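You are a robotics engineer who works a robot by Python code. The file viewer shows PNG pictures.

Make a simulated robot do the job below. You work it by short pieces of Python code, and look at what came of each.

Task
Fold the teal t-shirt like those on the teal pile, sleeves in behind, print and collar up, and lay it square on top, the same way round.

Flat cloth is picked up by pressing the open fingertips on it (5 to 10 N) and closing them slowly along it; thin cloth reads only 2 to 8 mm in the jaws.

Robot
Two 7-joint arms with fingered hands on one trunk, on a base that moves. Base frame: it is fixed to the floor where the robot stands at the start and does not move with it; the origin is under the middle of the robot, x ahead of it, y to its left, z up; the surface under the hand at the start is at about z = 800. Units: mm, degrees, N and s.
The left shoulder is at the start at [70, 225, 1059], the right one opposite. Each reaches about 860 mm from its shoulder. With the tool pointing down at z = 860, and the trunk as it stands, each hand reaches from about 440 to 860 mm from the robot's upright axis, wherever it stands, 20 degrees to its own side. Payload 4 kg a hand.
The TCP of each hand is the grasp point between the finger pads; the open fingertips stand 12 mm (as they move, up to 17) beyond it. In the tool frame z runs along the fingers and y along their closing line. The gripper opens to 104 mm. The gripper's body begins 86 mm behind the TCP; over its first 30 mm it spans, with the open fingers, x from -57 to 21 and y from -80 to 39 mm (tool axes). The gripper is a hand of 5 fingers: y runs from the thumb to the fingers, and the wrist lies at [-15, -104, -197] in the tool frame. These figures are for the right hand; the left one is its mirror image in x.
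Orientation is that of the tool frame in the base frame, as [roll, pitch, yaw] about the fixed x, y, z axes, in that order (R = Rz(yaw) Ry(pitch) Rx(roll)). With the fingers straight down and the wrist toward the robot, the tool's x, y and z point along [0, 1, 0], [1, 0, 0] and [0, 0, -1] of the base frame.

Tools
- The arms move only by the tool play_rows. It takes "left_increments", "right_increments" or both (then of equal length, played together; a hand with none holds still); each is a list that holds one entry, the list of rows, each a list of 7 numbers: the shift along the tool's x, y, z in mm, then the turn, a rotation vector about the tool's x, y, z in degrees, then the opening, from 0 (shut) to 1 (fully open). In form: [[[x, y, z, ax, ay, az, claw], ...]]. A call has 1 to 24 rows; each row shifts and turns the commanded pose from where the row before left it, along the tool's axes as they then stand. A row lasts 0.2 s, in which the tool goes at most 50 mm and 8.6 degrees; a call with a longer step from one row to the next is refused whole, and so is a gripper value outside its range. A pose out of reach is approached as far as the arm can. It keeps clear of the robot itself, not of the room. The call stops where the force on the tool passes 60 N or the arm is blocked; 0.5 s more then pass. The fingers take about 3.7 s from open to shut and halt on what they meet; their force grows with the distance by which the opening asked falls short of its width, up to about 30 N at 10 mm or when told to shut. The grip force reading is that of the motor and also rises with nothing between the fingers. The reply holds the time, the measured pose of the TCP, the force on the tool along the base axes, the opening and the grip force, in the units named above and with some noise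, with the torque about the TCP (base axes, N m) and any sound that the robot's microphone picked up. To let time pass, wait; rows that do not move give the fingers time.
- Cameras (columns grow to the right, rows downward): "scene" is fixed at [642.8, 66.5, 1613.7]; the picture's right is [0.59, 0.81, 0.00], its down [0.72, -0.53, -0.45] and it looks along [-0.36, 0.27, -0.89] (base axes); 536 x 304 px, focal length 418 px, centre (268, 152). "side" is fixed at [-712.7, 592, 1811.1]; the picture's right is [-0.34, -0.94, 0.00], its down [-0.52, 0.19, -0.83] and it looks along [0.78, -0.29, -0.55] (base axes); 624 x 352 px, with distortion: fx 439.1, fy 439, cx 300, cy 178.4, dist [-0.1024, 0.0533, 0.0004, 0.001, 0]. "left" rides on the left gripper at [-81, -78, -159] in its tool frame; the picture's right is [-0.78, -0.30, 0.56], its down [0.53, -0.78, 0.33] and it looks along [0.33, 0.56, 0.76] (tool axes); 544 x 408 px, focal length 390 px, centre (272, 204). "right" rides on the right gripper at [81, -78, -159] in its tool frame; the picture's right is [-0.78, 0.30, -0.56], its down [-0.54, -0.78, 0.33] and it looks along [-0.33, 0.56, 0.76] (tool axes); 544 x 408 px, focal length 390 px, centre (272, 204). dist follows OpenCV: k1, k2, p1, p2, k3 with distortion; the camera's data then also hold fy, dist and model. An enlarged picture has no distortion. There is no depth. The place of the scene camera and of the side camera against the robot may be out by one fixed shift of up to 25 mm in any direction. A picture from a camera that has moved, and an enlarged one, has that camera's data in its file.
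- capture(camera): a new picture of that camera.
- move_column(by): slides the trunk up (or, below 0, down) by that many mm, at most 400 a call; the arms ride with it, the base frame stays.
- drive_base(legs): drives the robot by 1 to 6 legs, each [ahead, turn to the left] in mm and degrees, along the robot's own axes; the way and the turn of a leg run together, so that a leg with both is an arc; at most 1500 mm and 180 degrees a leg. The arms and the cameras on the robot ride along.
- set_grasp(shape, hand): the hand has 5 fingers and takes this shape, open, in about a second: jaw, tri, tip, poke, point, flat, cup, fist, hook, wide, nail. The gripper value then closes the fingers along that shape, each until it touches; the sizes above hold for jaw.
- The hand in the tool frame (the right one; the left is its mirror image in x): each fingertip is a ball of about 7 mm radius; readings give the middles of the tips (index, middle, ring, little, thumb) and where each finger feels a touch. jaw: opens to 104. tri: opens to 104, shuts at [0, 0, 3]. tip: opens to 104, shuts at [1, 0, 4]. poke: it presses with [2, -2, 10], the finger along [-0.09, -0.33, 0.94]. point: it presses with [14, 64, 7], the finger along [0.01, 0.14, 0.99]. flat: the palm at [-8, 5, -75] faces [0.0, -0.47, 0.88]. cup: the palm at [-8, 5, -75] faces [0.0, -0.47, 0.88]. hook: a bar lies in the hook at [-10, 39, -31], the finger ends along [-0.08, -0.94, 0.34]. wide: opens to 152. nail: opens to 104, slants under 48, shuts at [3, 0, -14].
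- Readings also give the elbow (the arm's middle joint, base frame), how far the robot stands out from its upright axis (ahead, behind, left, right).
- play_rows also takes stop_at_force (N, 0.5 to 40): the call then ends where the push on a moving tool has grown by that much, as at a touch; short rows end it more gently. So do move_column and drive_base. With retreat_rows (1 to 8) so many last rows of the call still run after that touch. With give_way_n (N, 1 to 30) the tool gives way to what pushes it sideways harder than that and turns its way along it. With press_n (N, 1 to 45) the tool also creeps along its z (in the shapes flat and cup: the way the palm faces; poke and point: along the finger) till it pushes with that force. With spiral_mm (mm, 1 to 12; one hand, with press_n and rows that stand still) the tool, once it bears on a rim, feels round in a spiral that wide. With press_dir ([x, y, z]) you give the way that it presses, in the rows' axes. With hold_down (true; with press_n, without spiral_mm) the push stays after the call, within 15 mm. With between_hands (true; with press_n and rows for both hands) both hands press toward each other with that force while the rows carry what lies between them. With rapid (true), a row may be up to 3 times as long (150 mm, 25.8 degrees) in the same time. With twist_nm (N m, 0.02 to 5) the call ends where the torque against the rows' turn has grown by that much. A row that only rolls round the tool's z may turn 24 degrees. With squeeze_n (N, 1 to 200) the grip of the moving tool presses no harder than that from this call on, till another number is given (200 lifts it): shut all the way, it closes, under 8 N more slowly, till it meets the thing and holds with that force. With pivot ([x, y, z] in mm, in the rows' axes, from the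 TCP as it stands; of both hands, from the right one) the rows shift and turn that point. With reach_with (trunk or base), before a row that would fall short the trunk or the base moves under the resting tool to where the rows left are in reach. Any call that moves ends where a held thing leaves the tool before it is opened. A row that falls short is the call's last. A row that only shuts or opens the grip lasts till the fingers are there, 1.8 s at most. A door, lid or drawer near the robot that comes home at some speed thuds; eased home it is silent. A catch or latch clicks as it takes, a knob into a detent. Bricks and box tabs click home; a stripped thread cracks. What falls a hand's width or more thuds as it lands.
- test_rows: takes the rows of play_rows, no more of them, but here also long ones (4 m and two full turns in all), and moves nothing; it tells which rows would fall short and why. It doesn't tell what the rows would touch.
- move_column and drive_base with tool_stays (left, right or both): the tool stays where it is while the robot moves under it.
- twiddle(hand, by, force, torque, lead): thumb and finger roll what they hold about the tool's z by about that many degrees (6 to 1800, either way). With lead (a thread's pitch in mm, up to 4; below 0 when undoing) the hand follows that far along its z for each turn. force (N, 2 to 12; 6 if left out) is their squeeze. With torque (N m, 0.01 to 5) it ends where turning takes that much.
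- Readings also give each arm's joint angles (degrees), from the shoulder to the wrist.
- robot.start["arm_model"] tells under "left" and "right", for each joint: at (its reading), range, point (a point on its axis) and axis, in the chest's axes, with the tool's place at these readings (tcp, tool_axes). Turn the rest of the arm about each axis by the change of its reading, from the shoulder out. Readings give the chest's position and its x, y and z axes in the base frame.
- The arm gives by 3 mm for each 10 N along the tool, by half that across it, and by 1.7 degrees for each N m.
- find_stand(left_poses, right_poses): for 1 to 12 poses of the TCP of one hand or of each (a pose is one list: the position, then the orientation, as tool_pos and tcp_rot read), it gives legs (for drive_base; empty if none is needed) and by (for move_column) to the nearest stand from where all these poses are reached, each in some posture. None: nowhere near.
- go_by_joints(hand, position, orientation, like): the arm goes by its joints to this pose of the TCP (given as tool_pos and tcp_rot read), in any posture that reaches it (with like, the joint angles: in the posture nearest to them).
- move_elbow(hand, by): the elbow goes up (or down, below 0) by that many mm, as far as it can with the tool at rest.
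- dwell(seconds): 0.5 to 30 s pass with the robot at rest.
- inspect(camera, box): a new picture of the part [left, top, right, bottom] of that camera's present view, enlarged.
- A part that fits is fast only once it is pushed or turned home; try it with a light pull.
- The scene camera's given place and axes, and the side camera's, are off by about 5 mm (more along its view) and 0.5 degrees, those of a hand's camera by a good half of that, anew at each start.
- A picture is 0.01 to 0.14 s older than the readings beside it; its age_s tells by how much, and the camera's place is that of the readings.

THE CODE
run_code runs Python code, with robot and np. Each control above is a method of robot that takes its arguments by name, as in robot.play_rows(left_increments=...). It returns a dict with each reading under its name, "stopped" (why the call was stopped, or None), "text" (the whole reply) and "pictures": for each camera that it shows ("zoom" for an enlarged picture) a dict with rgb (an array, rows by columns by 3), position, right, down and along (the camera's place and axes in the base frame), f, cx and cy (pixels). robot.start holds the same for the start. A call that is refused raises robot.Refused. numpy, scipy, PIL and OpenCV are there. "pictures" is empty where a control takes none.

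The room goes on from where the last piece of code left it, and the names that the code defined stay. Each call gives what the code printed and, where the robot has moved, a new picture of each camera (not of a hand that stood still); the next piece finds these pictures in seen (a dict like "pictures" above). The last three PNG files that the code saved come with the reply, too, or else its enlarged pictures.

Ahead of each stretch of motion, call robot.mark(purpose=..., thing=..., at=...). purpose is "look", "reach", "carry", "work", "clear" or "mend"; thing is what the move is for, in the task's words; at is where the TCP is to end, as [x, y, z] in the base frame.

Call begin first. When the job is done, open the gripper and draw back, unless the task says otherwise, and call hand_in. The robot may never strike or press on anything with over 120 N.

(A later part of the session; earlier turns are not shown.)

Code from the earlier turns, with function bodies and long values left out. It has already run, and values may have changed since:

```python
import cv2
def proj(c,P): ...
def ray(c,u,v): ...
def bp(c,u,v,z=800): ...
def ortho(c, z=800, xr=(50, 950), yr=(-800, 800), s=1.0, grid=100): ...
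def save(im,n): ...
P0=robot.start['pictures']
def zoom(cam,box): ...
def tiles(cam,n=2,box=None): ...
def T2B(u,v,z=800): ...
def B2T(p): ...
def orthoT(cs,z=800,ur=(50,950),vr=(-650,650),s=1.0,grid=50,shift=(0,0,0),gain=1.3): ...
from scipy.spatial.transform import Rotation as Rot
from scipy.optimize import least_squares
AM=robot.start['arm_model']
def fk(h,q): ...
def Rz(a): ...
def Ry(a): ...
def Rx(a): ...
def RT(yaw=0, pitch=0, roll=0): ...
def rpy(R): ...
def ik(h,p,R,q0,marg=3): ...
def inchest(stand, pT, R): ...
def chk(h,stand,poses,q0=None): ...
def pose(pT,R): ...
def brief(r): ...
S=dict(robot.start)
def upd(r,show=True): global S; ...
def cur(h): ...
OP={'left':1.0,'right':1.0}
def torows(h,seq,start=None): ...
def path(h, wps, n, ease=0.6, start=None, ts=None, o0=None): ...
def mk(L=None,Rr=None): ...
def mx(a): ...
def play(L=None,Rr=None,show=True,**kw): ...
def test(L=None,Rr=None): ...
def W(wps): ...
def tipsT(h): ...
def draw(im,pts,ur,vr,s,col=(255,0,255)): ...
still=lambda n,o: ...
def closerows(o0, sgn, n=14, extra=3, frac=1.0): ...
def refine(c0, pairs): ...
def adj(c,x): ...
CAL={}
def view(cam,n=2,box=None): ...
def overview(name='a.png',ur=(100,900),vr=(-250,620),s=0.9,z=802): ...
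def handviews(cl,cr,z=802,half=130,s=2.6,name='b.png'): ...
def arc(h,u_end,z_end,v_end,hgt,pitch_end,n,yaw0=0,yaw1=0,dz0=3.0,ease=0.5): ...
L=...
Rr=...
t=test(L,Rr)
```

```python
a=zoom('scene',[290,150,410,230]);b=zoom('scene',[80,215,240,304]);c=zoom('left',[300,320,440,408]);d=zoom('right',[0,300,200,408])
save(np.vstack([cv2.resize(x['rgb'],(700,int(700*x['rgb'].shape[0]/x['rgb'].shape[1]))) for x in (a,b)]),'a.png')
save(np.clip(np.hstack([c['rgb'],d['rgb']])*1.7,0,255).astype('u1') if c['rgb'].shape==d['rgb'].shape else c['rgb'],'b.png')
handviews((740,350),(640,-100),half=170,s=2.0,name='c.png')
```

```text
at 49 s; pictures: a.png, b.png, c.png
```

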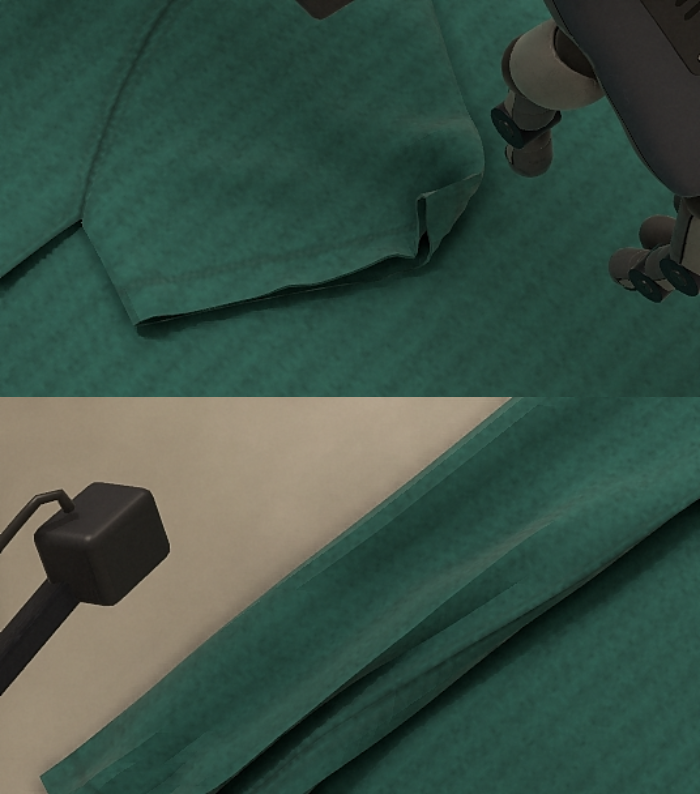

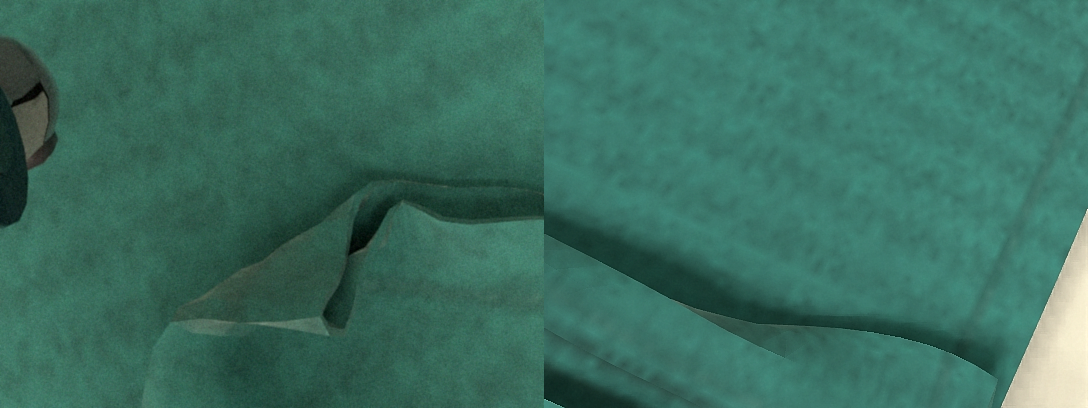

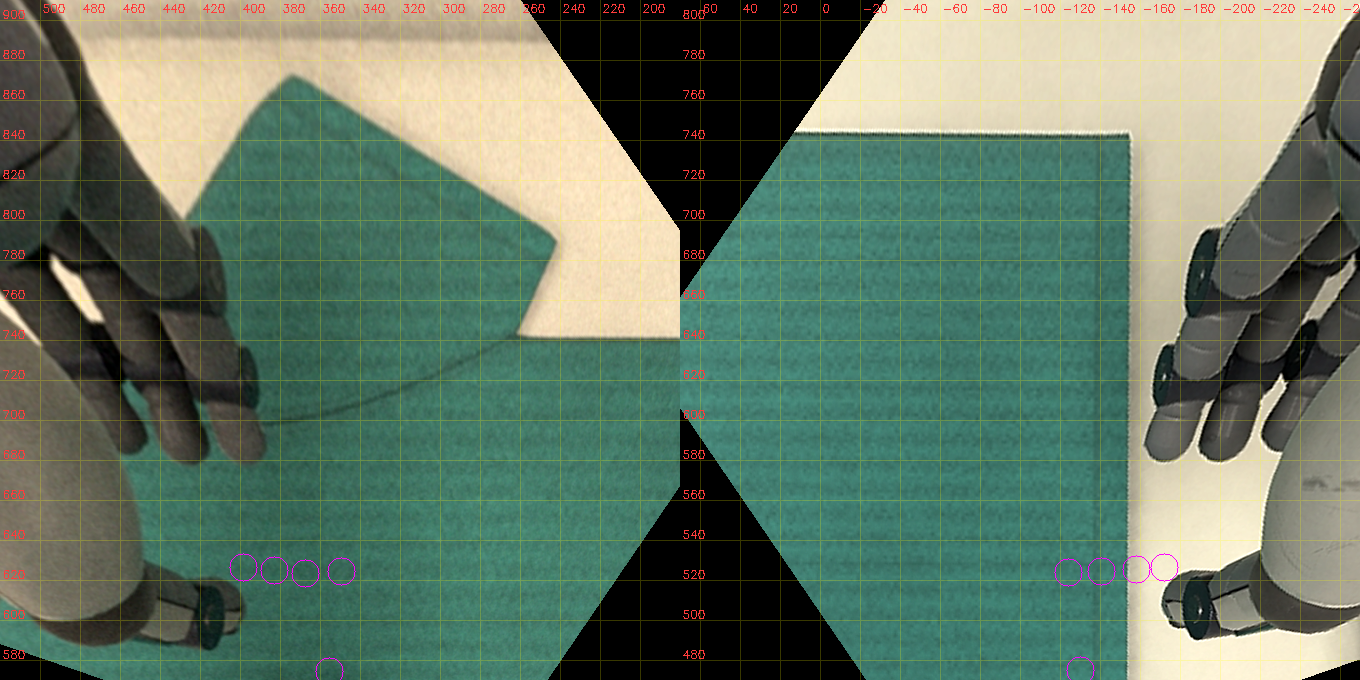

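```python
def ik2(h,p,R,q0,marg=4):
    # IK with joint-limit avoidance, continuing from q0
    rg=np.array(AM[h]['range']);lo=rg[:,0]+marg;hi=rg[:,1]-marg;mid=rg.mean(1);hw=(rg[:,1]-rg[:,0])/2
    q0=np.clip(q0,lo+.01,hi-.01)
    def f(q):
        pp,RR,pts=fk(h,q)
        return np.r_[pp-p,Rot.from_matrix(RR@R.T).as_rotvec()*200,(q-q0)*0.01,0.6*((q-mid)/hw)**3]
    s=least_squares(f,q0,bounds=(lo,hi),max_nfev=80)
    return s.x,np.linalg.norm(s.fun[:6])
def chk2(h,stand,poses,q0=None,quiet=False):
    q=np.array(S[h+'_joint angles']) if q0 is None else q0;es=[]
    for pT,R in poses:
        p,Rr=inchest(stand,pT,R);q,e=ik2(h,p,Rr,q);es.append(e)
        el=B2T(Rz(7+stand[2])@fk(h,q)[2][3]+T2B(stand[0],stand[1],stand[3]))
        if not quiet:print(h,pT,'err %.0f'%e,np.round(q),'elbT',np.round(el))
    return q,max(es)
st=(95,0,-2,1187)
ql,_=chk2('left',st,[((600,356,920),RT()),((825,352,813),RT()),((630,352,970),RT(0,8)),((460,352,825),RT(0,15)),((420,352,850),RT(0,0)),((520,150,930),RT(-45)),((608,-127,815),RT(-90)),((608,-285,1000),RT(-90)),((608,-50,1100),RT(-90)),((608,230,835),RT(-90,15))])
qr,_=chk2('right',st,[((500,-130,920),RT()),((716,-130,813),RT()),((630,-130,870),RT(0,8)),((560,-130,825),RT(0,20)),((520,-130,850),RT(0,0)),((450,-130,900),RT(-45)),((380,-127,815),RT(-90)),((380,-285,1000),RT(-90)),((380,-50,1100),RT(-90)),((380,100,1000),RT(-90)),((380,230,835),RT(-80,15))])
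c=adj(P0['side'],CAL['side'])
print('wall foot',[np.round(B2T(bp(c,*uv,z=0))) for uv in [(500,308),(560,345),(120,338),(60,352)]],'table corner',np.round(B2T(bp(c,542,204,z=800))),np.round(B2T(bp(c,418,123,z=800))))
```

```text
left (600, 356, 920) err 0 [  9.  53.  -0. 118.  45. -81.  25.] elbT [233. 485. 997.]
left (825, 352, 813) err 0 [ 48.  27. -20.  52.  33. -58.  -0.] elbT [ 410.  355. 1000.]
left (630, 352, 970) err 0 [ 15.  48.   3. 119.  41. -84.  21.] elbT [259. 465. 980.]
left (460, 352, 825) err 0 [-38.  21.  26. 135.  33. -51.  -0.] elbT [  2. 356. 938.]
left (420, 352, 850) err 8 [-39.  33.  31. 140.  41. -71.  10.] elbT [ 23. 417. 966.]
left (520, 150, 930) err 0 [ 18.  35. -14. 133.  51. -94.   2.] elbT [282. 402. 932.]
left (608, -127, 815) err 0 [ 43.  -1. -46.  72.  55. -76. -43.] elbT [407. 194. 956.]
left (608, -285, 1000) err 0 [ 82. -19. -70.  46.  85. -67. -28.] elbT [ 472.   87. 1149.]
left (608, -50, 1100) err 0 [ 86.  20. -64.  87.  98. -80. -22.] elbT [ 492.  306. 1171.]
left (608, 230, 835) err 0 [ 41.  53. -48.  81. 115. -71. -82.] elbT [ 328.  472. 1036.]
right (500, -130, 920) err 0 [  80.   45.  -97.  139. -142.   89.  -85.] elbT [ 393. -455. 1142.]
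right (716, -130, 813) err 0 [  75.   30. -100.   86. -140.   57. -106.] elbT [ 437. -383. 1107.]
right (630, -130, 870) err 0 [  77.   40. -100.  115. -154.   72.  -91.] elbT [ 407. -433. 1122.]
right (560, -130, 825) err 27 [  99.   15. -143.  124. -160.   81.  -42.] elbT [ 474. -315. 1221.]
right (520, -130, 850) err 0 [  99.   33. -131.  130. -149.   69.  -63.] elbT [ 435. -403. 1219.]
right (450, -130, 900) err 0 [ 104.   16. -123.  136. -113.   96.  -16.] elbT [ 469. -314. 1254.]
right (380, -127, 815) err 0 [  88.    7. -125.  123.  -95.   95.   26.] elbT [ 485. -265. 1165.]
right (380, -285, 1000) err 29 [ 124.   45. -124.  140.  -78.  105.   -5.] elbT [ 359. -456. 1314.]
right (380, -50, 1100) err 0 [ 135.    3. -102.  117.  -45.  102.    8.] elbT [ 395. -231. 1417.]
right (380, 100, 1000) err 17 [103. -19. -95.  95. -65. 111.  21.] elbT [ 459. -112. 1255.]
right (380, 230, 835) err 135 [  65.  -19.  -98.   86. -112.  111.    4.] elbT [ 437. -111. 1055.]
wall foot [array([ 210., -920.,    0.]), array([  -93., -1003.,     0.]), array([923., 880.,   0.]), array([ 966., 1156.,    0.])] table corner [ 115. -755.  800.] [ 888. -776.  800.]
at 49 s; pictures: none, as the robot has not moved
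```

```python
brief(S)
for st in [(48,-6,-6.7,1187),(60,5,-2,1187)]:
    print(st)
    ql,_=chk2('left',st,[((600,356,920),RT()),((825,352,813),RT()),((630,352,970),RT(0,8)),((460,352,825),RT(0,15)),((420,352,850),RT(0,0)),((520,150,930),RT(-45)),((608,-127,815),RT(-80)),((608,-270,1000),RT(-80)),((608,-50,1100),RT(-80)),((608,230,835),RT(-80,10))])
    qr,_=chk2('right',st,[((500,-130,920),RT()),((716,-130,813),RT()),((630,-130,870),RT(0,8)),((560,-130,825),RT(0,10)),((520,-130,850),RT(0,0)),((450,-130,900),RT(30)),((380,-127,815),RT(60)),((380,-270,1000),RT(60)),((380,-50,1100),RT(60)),((380,100,1000),RT(60)),((380,230,835),RT(60,0))])
```

```text
t 49.4 stopped None
left T [599.5 355.4 920.1] ypr [-0.3 -0.3 -0. ] F [-0.7, -0.1, 0.1] gap 34.4 grip 0.0 q [63.0, 27.0, -18.0, 42.0, 30.0, -66.0, -3.0]
right T [ 499.8 -130.3  919.1] ypr [ 0.3 -0.2  0.2] F [-0.7, -0.5, -3.7] gap 32.2 grip 0.1 q [82.0, 20.0, -90.0, 67.0, -123.0, 59.0, -130.0]
base T [-194.2   22.6] -6.7 chest z 1187.1
(48, -6, -6.7, 1187)
left (600, 356, 920) err 0 [ 11.  44.  10. 111.  40. -87.  13.] elbT [235. 431. 959.]
left (825, 352, 813) err 0 [ 55.  24.  -8.  34.  27. -53. -11.] elbT [ 415.  311. 1029.]
left (630, 352, 970) err 0 [ 18.  39.  12. 112.  36. -88.  10.] elbT [264. 409. 952.]
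left (460, 352, 825) err 0 [-30.  15.  33. 131.  36. -57.  -8.] elbT [ 12. 321. 905.]
left (420, 352, 850) err 0 [-29.  25.  35. 137.  38. -80.   3.] elbT [ 31. 372. 922.]
left (520, 150, 930) err 0 [ 17.  34.  -6. 127.  52. -95.  -4.] elbT [264. 377. 929.]
left (608, -127, 815) err 0 [ 42.   2. -38.  71.  49. -74. -37.] elbT [375. 180. 953.]
left (608, -270, 1000) err 0 [ 72. -15. -49.  52.  59. -76. -22.] elbT [ 434.   77. 1101.]
left (608, -50, 1100) err 0 [ 75.  19. -46.  85.  80. -91. -16.] elbT [ 462.  266. 1119.]
left (608, 230, 835) err 0 [ 29.  49. -25.  81.  97. -75. -69.] elbT [ 296.  435. 1000.]
right (500, -130, 920) err 0 [  82.   37.  -96.  126. -139.   82.  -92.] elbT [ 342. -450. 1147.]
right (716, -130, 813) err 0 [  76.   16.  -99.   66. -132.   51. -117.] elbT [ 393. -345. 1104.]
right (630, -130, 870) err 0 [  78.   29.  -99.  101. -149.   65.  -97.] elbT [ 363. -415. 1124.]
right (560, -130, 825) err 0 [  86.   28. -121.  112. -160.   66.  -73.] elbT [ 371. -411. 1154.]
right (520, -130, 850) err 0 [  88.   31. -115.  118. -144.   69.  -82.] elbT [ 362. -426. 1167.]
right (450, -130, 900) err 0 [  92.   45. -112.  133. -139.   55. -112.] elbT [ 309. -487. 1187.]
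right (380, -127, 815) err 0 [  81.   49. -120.  130. -144.   35. -142.] elbT [ 285. -502. 1142.]
right (380, -270, 1000) err 54 [ 140.   67. -143.  140.  -93.   43. -168.] elbT [ 158. -547. 1284.]
right (380, -50, 1100) err 0 [ 132.   37. -107.  134.  -78.   42. -148.] elbT [ 278. -444. 1365.]
right (380, 100, 1000) err 0 [ 111.    5. -103.  122. -113.   48. -116.] elbT [ 398. -286. 1300.]
right (380, 230, 835) err 0 [  80.  -18. -111.   92. -135.   51. -117.] elbT [ 406. -156. 1127.]
(60, 5, -2, 1187)
left (600, 356, 920) err 0 [ 18.  46.  -3. 112.  40. -85.  19.] elbT [235. 460. 973.]
left (825, 352, 813) err 0 [ 57.  20. -18.  33.  31. -52.  -7.] elbT [ 413.  327. 1035.]
left (630, 352, 970) err 0 [ 23.  43.  -1. 112.  38. -85.  18.] elbT [258. 449. 973.]
left (460, 352, 825) err 0 [-31.  23.  22. 132.  29. -54.   3.] elbT [  5. 370. 920.]
left (420, 352, 850) err 0 [-29.  33.  25. 138.  36. -77.  12.] elbT [ 29. 417. 939.]
left (520, 150, 930) err 0 [ 23.  31. -16. 126.  50. -94.  -1.] elbT [271. 389. 932.]
left (608, -127, 815) err 0 [ 45.  -3. -45.  66.  50. -72. -37.] elbT [380. 188. 966.]
left (608, -270, 1000) err 0 [ 81. -19. -67.  43.  78. -66. -21.] elbT [ 437.   92. 1147.]
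left (608, -50, 1100) err 0 [ 85.  17. -62.  82.  91. -80. -15.] elbT [ 460.  298. 1167.]
left (608, 230, 835) err 0 [ 43.  51. -48.  81. 106. -65. -69.] elbT [ 306.  468. 1035.]
right (500, -130, 920) err 0 [  80.   45.  -95.  133. -140.   84.  -91.] elbT [ 356. -452. 1144.]
right (716, -130, 813) err 0 [  75.   26.  -98.   77. -136.   53. -112.] elbT [ 411. -362. 1106.]
right (630, -130, 870) err 0 [  77.   39.  -98.  108. -151.   67.  -95.] elbT [ 378. -422. 1122.]
right (560, -130, 825) err 2 [ 102.   23. -143.  118. -160.   63.  -50.] elbT [ 423. -350. 1234.]
right (520, -130, 850) err 0 [ 100.   33. -131.  124. -146.   64.  -68.] elbT [ 398. -401. 1222.]
right (450, -130, 900) err 0 [ 100.   52. -124.  139. -144.   53. -104.] elbT [ 327. -480. 1215.]
right (380, -127, 815) err 0 [  82.   58. -125.  135. -151.   34. -138.] elbT [ 298. -500. 1150.]
right (380, -270, 1000) err 71 [  49.   75.  -37.  140.  -90.   80. -168.] elbT [ 193. -542. 1138.]
right (380, -50, 1100) err 1 [  82.   38.  -54.  140.  -93.   86. -142.] elbT [ 383. -424. 1163.]
right (380, 100, 1000) err 0 [  81.   12.  -81.  129. -122.   78. -126.] elbT [ 443. -286. 1141.]
right (380, 230, 835) err 0 [  68.   -8. -101.   99. -144.   63. -123.] elbT [ 422. -166. 1060.]
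at 49 s; pictures: none, as the robot has not moved
```

```python
robot.mark(purpose='reach',thing='far sleeve and hem corner of the teal t-shirt',at=T2B(824,352,813).tolist())
r=upd(robot.drive_base(legs=[[248,0]],tool_stays='both'))
t=test(W([((800,352,870),RT(),.32),((824,352,813),RT(),.32),((760,352,920),RT(0,4),0),((630,352,965),RT(0,8),0),((500,352,900),RT(0,12),0),((455,352,825),RT(0,15),0),((400,352,822),RT(0,3),.3),((400,340,900),RT(),.3)]),
     W([((700,-129,870),RT(),.32),((716,-129,813),RT(),.32),((680,-129,850),RT(0,3),0),((630,-129,870),RT(0,6),0),((580,-129,850),RT(0,9),0),((550,-129,825),RT(0,12),0),((510,-129,822),RT(0,3),.3),((490,-129,900),RT(),.3)]))
```

```text
t 54.9 stopped None
left T [597.4 354.3 920. ] ypr [-0.4 -0.2  0.1] F [1.0, 0.6, -0.2] gap 34.4 grip 0.0 q [9.0, 48.0, 8.0, 112.0, 42.0, -84.0, 17.0]
right T [ 496.1 -131.6  919.3] ypr [ 0.2 -0.2  0.2] F [-1.1, -0.9, -1.2] gap 32.2 grip 0.1 q [80.0, 37.0, -94.0, 127.0, -140.0, 83.0, -93.0]
base T [50.1 -6.5] -6.9 chest z 1189.1
left hand would fall short: row 8 (row 8: joint 4 at its end (1 is at the shoulder); short by 17.0 mm and 1.0 degrees; the last pose is in reach with the trunk moved by 50.0 mm; with reach_with the robot looks for a place from which the rows are in reach)
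left fingertips at the last pose, as now bent (base frame): [[381.0, 383.0, 896.0], [378.0, 400.0, 896.0], [377.0, 417.0, 900.0], [377.0, 432.0, 912.0], [331.0, 383.0, 897.0]]
right fingertips at the last pose, as now bent (base frame): [[525.0, -60.0, 896.0], [527.0, -76.0, 896.0], [530.0, -93.0, 900.0], [534.0, -108.0, 912.0], [477.0, -71.0, 897.0]]
at 55 s; pictures: scene, right, side
```

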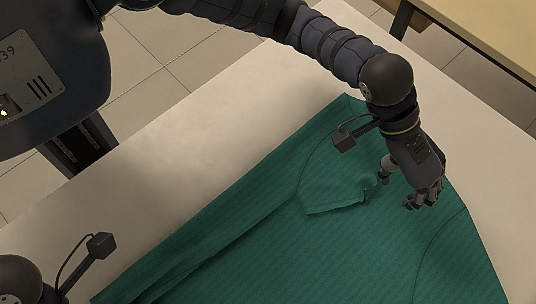

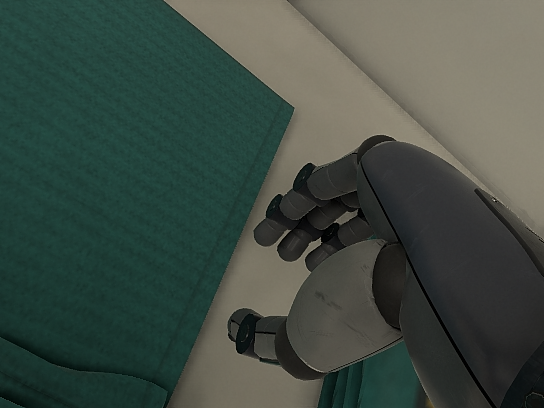

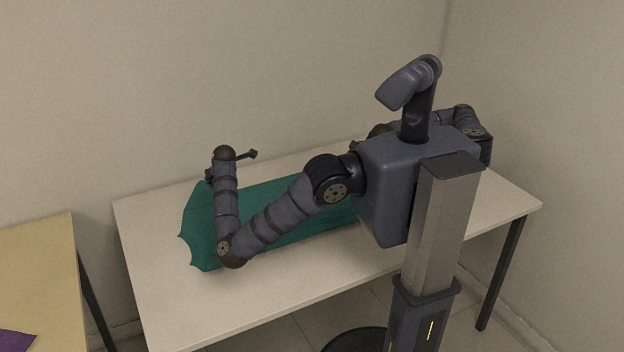

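```python
L=path('left',[((760,352,885),RT(),.32),((815,352,835),RT(),.32)],9)
Rr=path('right',[((670,-129,885),RT(),.32),((714,-129,835),RT(),.32)],9)
mx(mk(L,Rr));r=play(L,Rr)
handviews((800,330),(720,-100),half=120,s=2.7)
z=zoom('side',[170,130,290,200])
```

```text
left_increments 9 max step 34.2 0.1
right_increments 9 max step 34.8 0.1
t 57.2 stopped None
left T [814.6 352.2 835. ] ypr [-0.   0.1  0.1] F [-0.1, 0.6, 0.8] gap 33.5 grip 0.0 q [51.0, 29.0, -15.0, 45.0, 33.0, -58.0, -4.0]
right T [ 713.2 -128.9  834.6] ypr [ 0.2 -0.3  0.2] F [-1.4, -0.5, -2.7] gap 31.0 grip 0.0 q [75.0, 17.0, -94.0, 69.0, -133.0, 54.0, -119.0]
base T [50.  -6.4] -6.9 chest z 1189.2
at 57 s; pictures: scene, right, left, side, b.png
```

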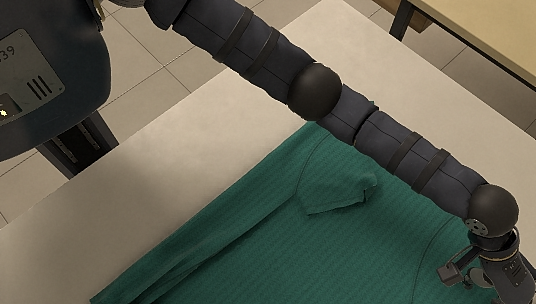

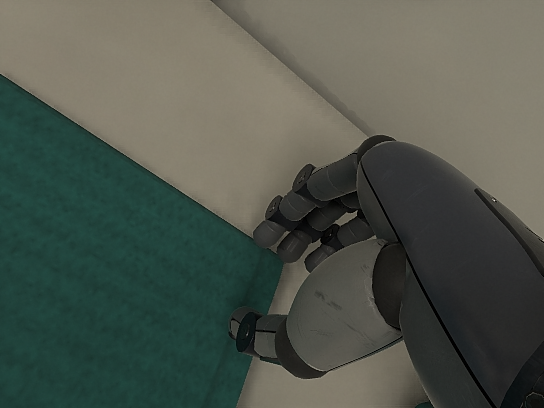

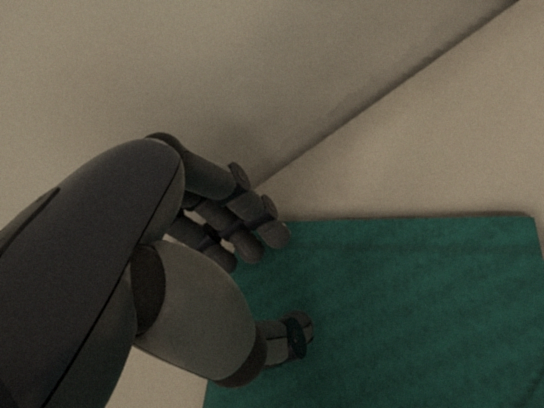

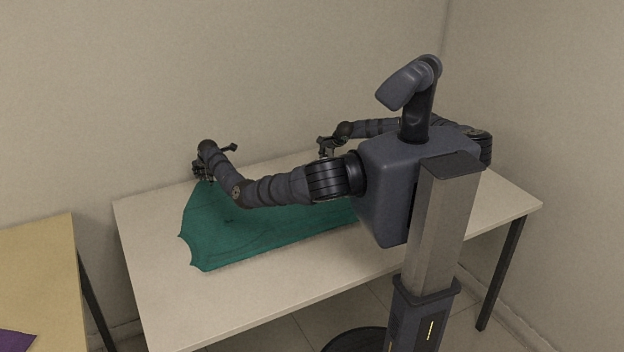

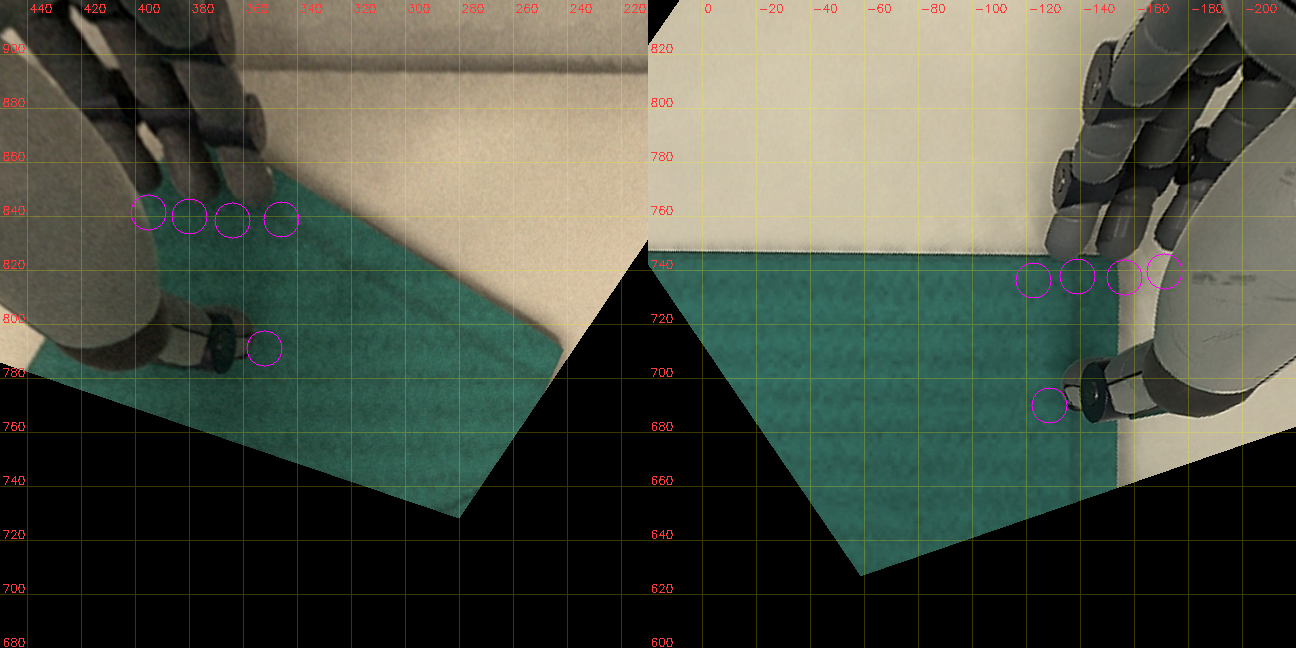

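```python
L=path('left',[((824,353,818),RT(),.32)],3)
Rr=path('right',[((717,-129,818),RT(),.32)],3)
r=play(L,Rr,show=False)
r=upd(robot.play_rows(left_increments=still(4,.32),right_increments=still(4,.32),press_n=7))
if min(S['left_ft_force'][2],S['right_ft_force'][2])>4:
    r=upd(robot.play_rows(left_increments=closerows(.32,-1,n=8,extra=2),right_increments=closerows(.32,-1,n=8,extra=2),press_n=7))
    OP['left']=OP['right']=0
print(S['left_fingertips'],S['right_fingertips'])
handviews((790,330),(700,-100),half=120,s=2.7);overview()
```

```text
t 59.5 stopped None
left T [824.8 352.6 813.5] ypr [ 0.1  0.5 -0.1] F [-0.4, 0.5, 4.6] gap 33.7 grip 0.1 q [54.0, 27.0, -16.0, 35.0, 33.0, -52.0, -8.0]
right T [ 717.6 -128.9  813.8] ypr [-0.2  0.2  0. ] F [0.7, -1.0, 6.4] gap 32.2 grip 0.0 q [73.0, 15.0, -95.0, 66.0, -134.0, 52.0, -119.0]
base T [50.  -6.4] -6.9 chest z 1189.2
t 62.1 stopped None
left T [809.9 353.4 813.2] ypr [ 0.1  0.8 -0.2] F [1.6, 1.3, 8.2] gap 4.0 grip 30.1 q [49.0, 29.0, -15.0, 43.0, 33.0, -54.0, -5.0]
right T [ 703.5 -127.4  812.4] ypr [-0.1  0.7  0. ] F [-0.5, -1.5, 7.2] gap 6.1 grip 29.5 q [73.0, 17.0, -95.0, 70.0, -137.0, 53.0, -116.0]
base T [49.9 -6.4] -6.8 chest z 1189.2
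[[-11.0, 12.1, 4.0], [10.9, 4.7, 1.4], [27.4, 4.8, -0.1], [43.3, 7.4, -12.0], [-3.8, 5.2, -2.4]] [[2.9, 8.3, 2.3], [-12.1, 11.2, 3.1], [-27.2, 5.3, 0.9], [-43.4, 6.8, -11.8], [-4.5, -0.6, -1.6]]
at 62 s; pictures: scene, right, left, side, b.png, a.png
```

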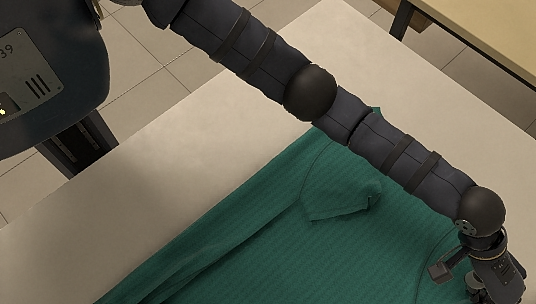

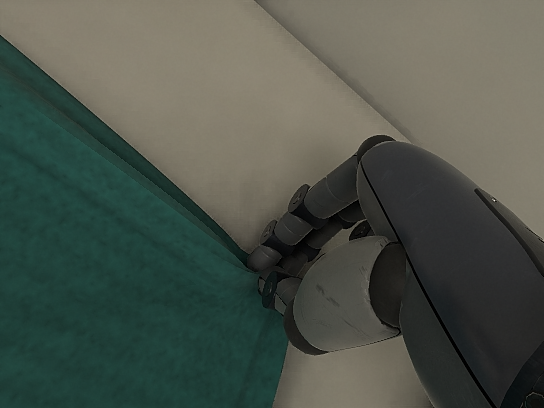

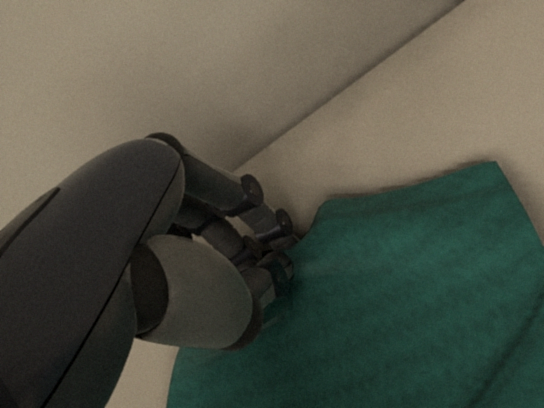

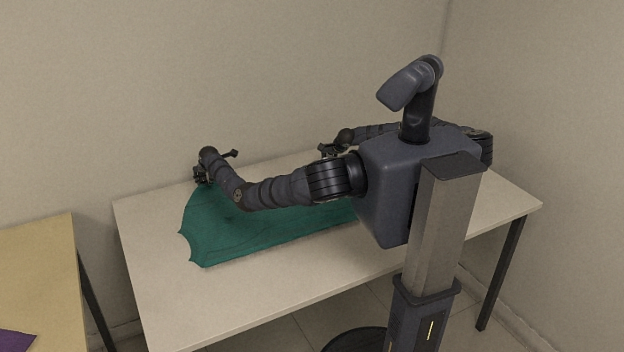

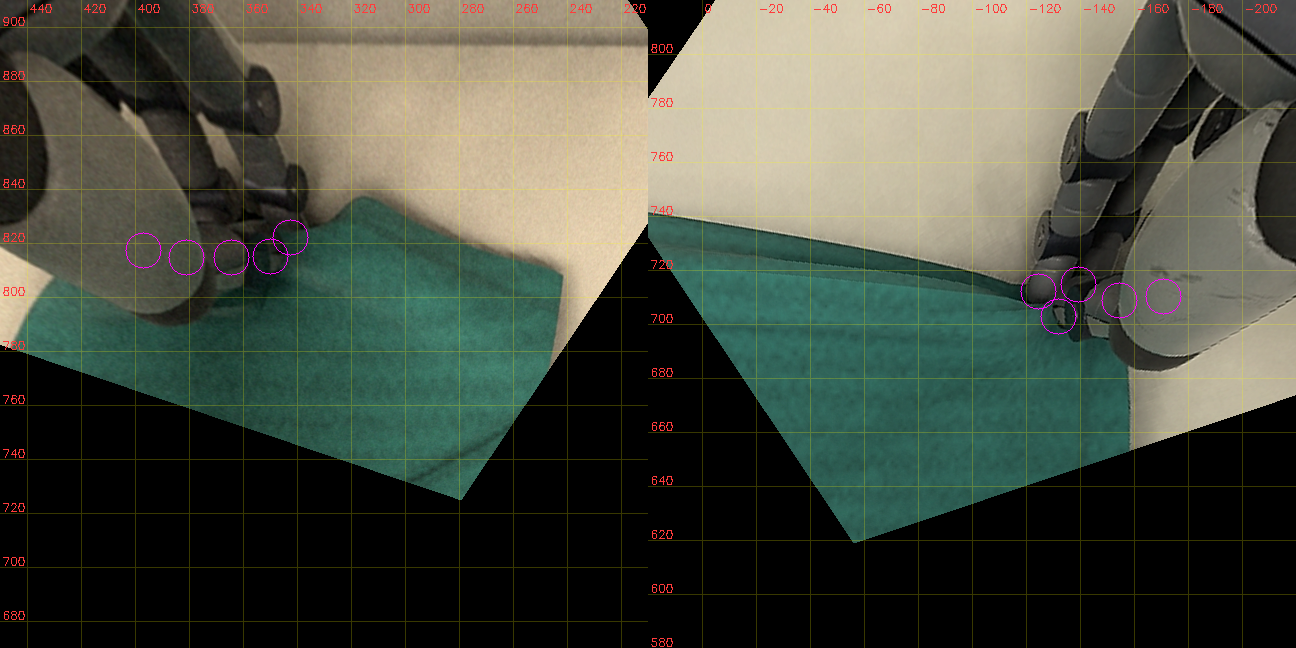

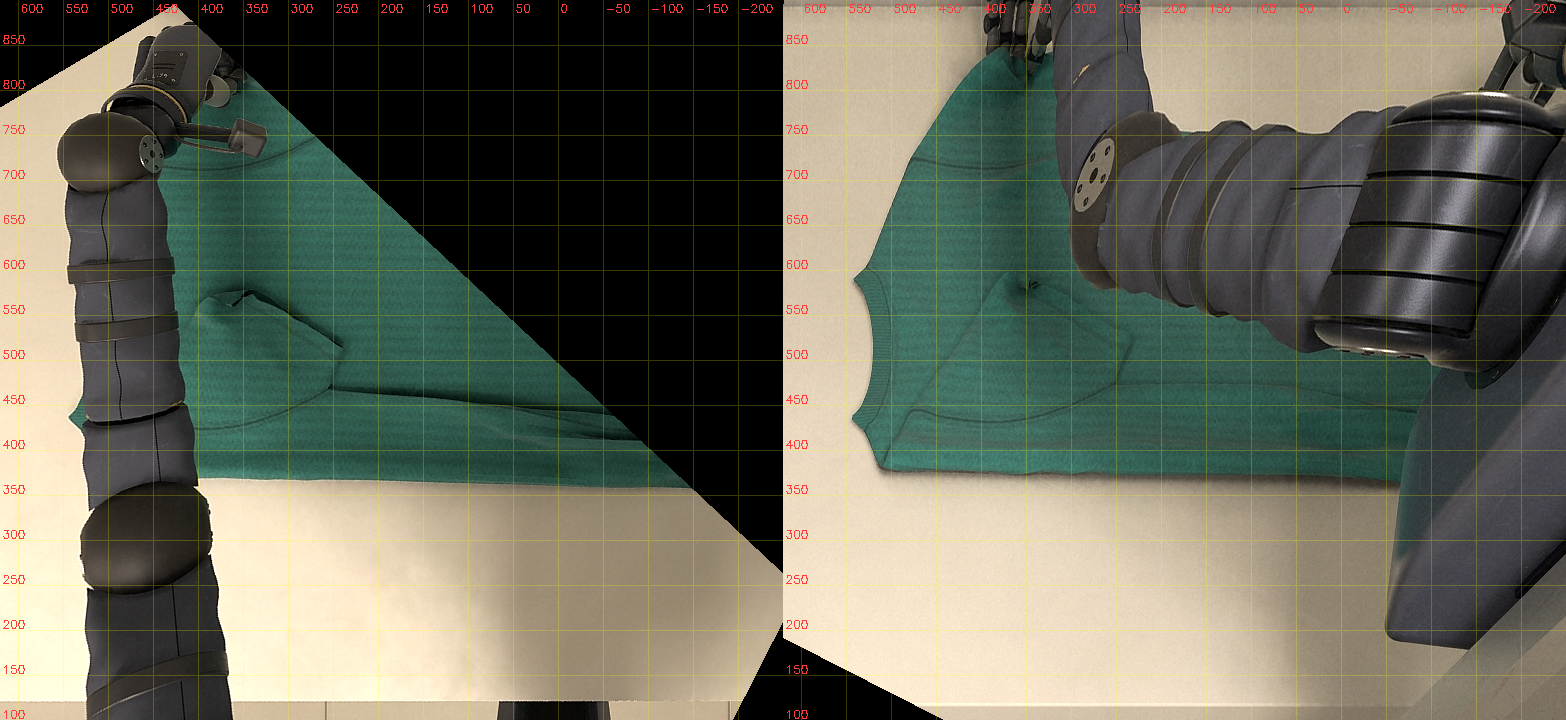

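```python
robot.mark(purpose='work',thing='fold the far side and sleeve of the teal t-shirt in',at=T2B(477,352,828).tolist())
L=arc('left',495,846,350,130,14,20)
Rr=arc('right',570,830,-129,46,12,20)
mx(mk(L,Rr));t=test(L,Rr)
if 'every row is in reach' in t['text']:
    r=play(L,Rr)
    handviews((560,330),(600,-100),half=150,s=2.2);overview()
```

```text
left_increments 20 max step 27.8 0.9
right_increments 20 max step 11.7 0.8
every row is in reach
left fingertips at the last pose, as now bent (base frame): [[463.0, 399.0, 846.0], [452.0, 419.0, 847.0], [450.0, 434.0, 848.0], [447.0, 450.0, 860.0], [453.0, 405.0, 851.0]]
right fingertips at the last pose, as now bent (base frame): [[589.0, -55.0, 825.0], [595.0, -71.0, 825.0], [589.0, -87.0, 827.0], [590.0, -102.0, 840.0], [581.0, -64.0, 828.0]]
t 66.9 stopped None
left T [495.3 349.1 846.7] ypr [-0.1 12.9 -0.1] F [-1.0, 1.0, 1.3] gap 3.2 grip 29.9 q [-28.0, 30.0, 26.0, 130.0, 32.0, -59.0, 9.0]
right T [ 570.2 -130.8  826.5] ypr [-0.2 11.4 -0.3] F [-2.3, -1.1, -2.3] gap 2.0 grip 29.9 q [77.0, 31.0, -110.0, 111.0, -163.0, 69.0, -81.0]
base T [50.  -6.4] -6.9 chest z 1188.2
at 67 s; pictures: scene, right, left, side, b.png, a.png
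```

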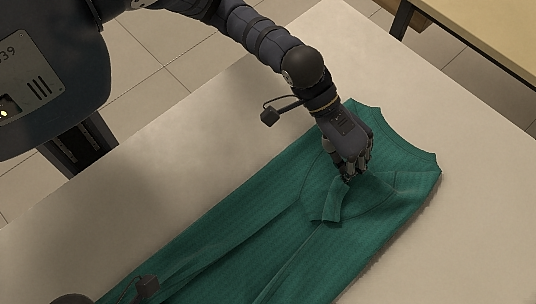

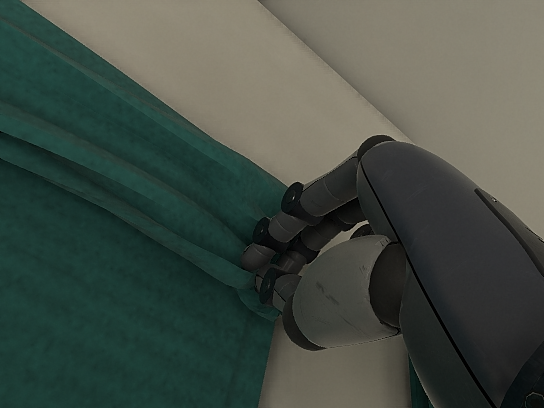

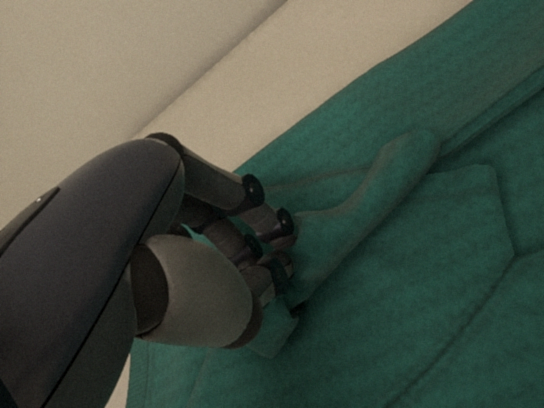

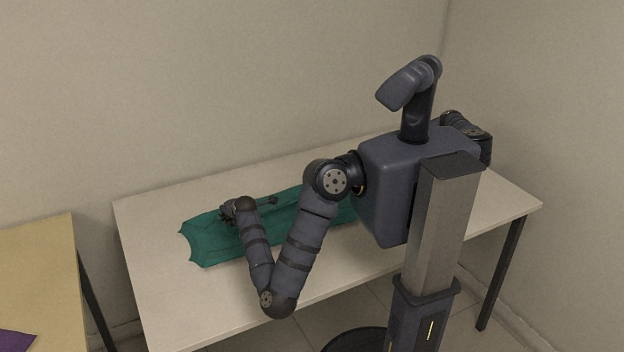

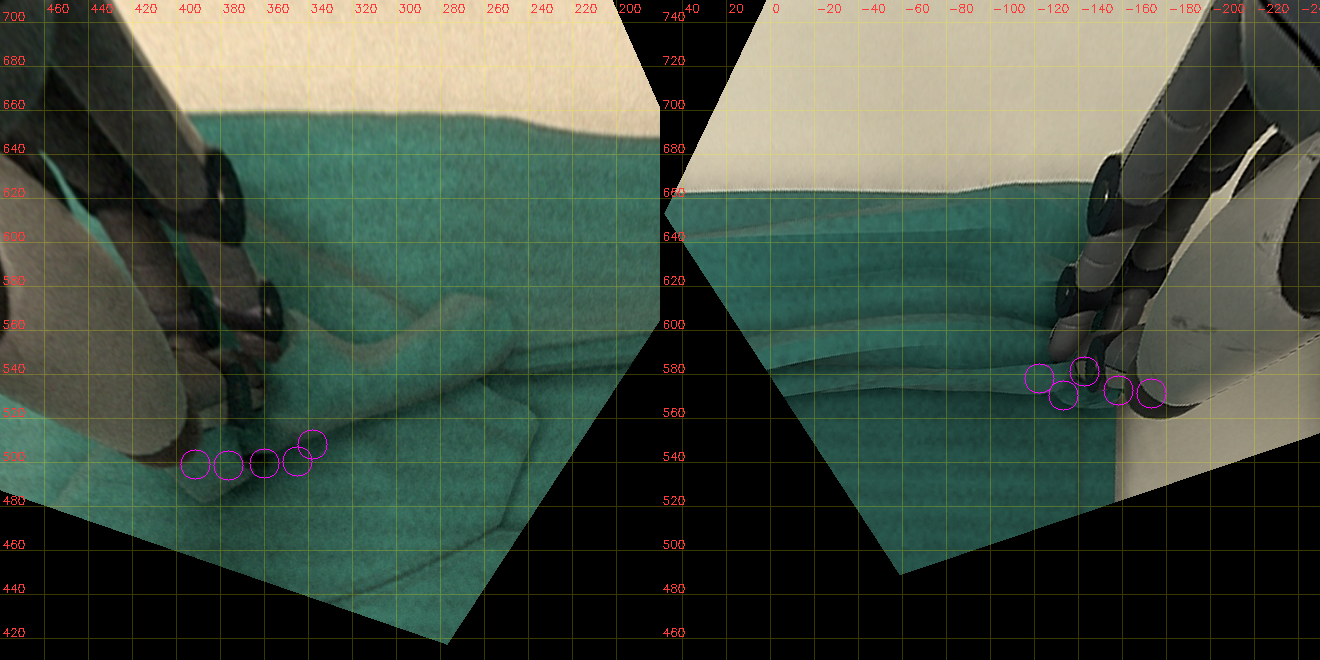

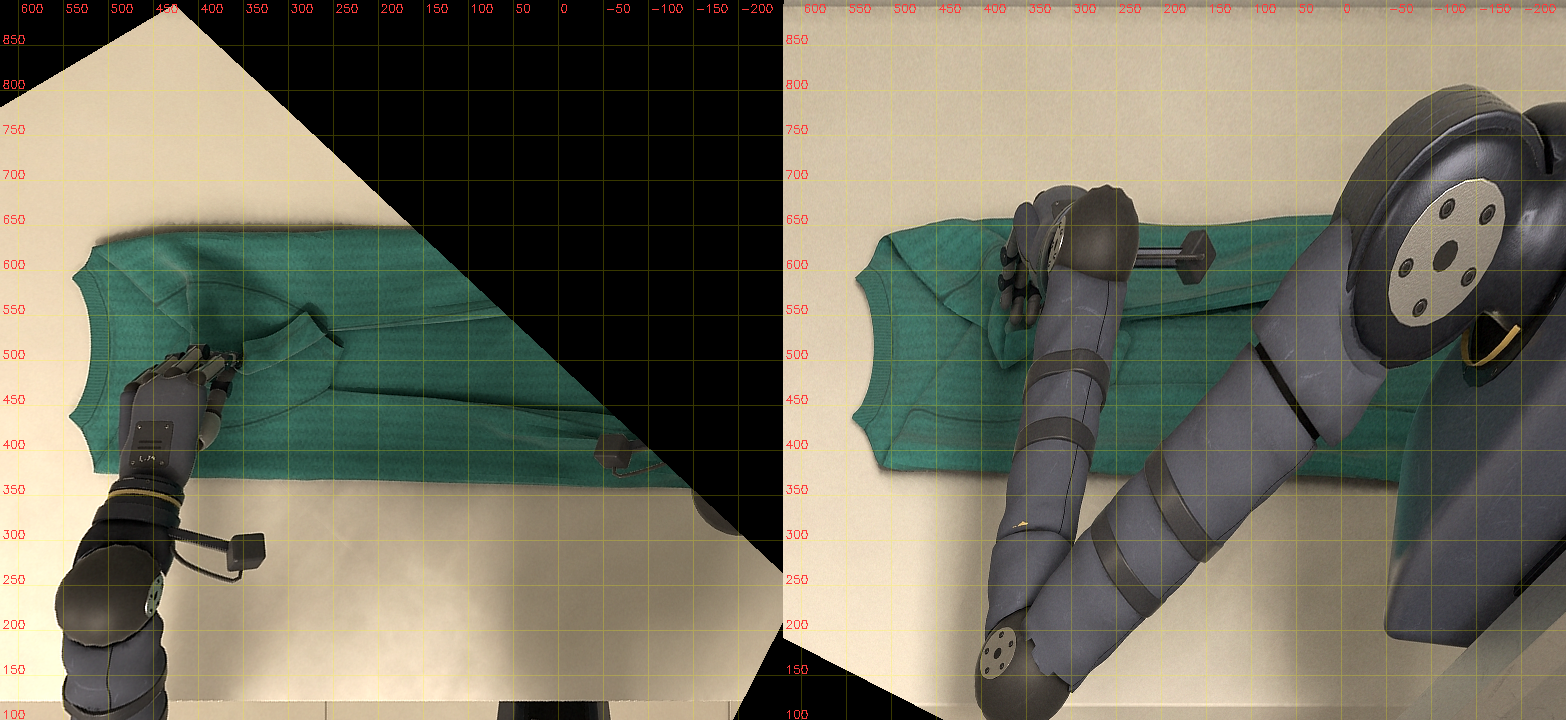

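```python
L=path('left',[((492,352,832),RT(0,14),0)],5)
Rr=path('right',[((534,-133,823),RT(0,5),0)],5)
t=test(L,Rr)
if 'every row is in reach' in t['text']:
    r=play(L,Rr)
    handviews((560,330),(560,-100),half=150,s=2.2);overview()
```

```text
every row is in reach
left fingertips at the last pose, as now bent (base frame): [[460.0, 400.0, 831.0], [449.0, 420.0, 831.0], [445.0, 437.0, 833.0], [443.0, 452.0, 845.0], [450.0, 406.0, 836.0]]
right fingertips at the last pose, as now bent (base frame): [[552.0, -58.0, 820.0], [558.0, -77.0, 819.0], [552.0, -94.0, 822.0], [554.0, -109.0, 836.0], [546.0, -69.0, 824.0]]
t 68.4 stopped None
left T [492.3 352.2 832.1] ypr [-0.2 14.1  0.1] F [-1.3, 0.1, 0.2] gap 3.2 grip 29.7 q [-30.0, 28.0, 26.0, 128.0, 32.0, -54.0, 7.0]
right T [ 534.  -133.   823.5] ypr [0.2 5.1 0.1] F [0.3, -0.3, -3.2] gap 2.0 grip 29.7 q [78.0, 33.0, -110.0, 115.0, -157.0, 70.0, -83.0]
base T [50.  -6.4] -6.9 chest z 1188.3
at 69 s; pictures: scene, right, left, side, b.png, a.png
```

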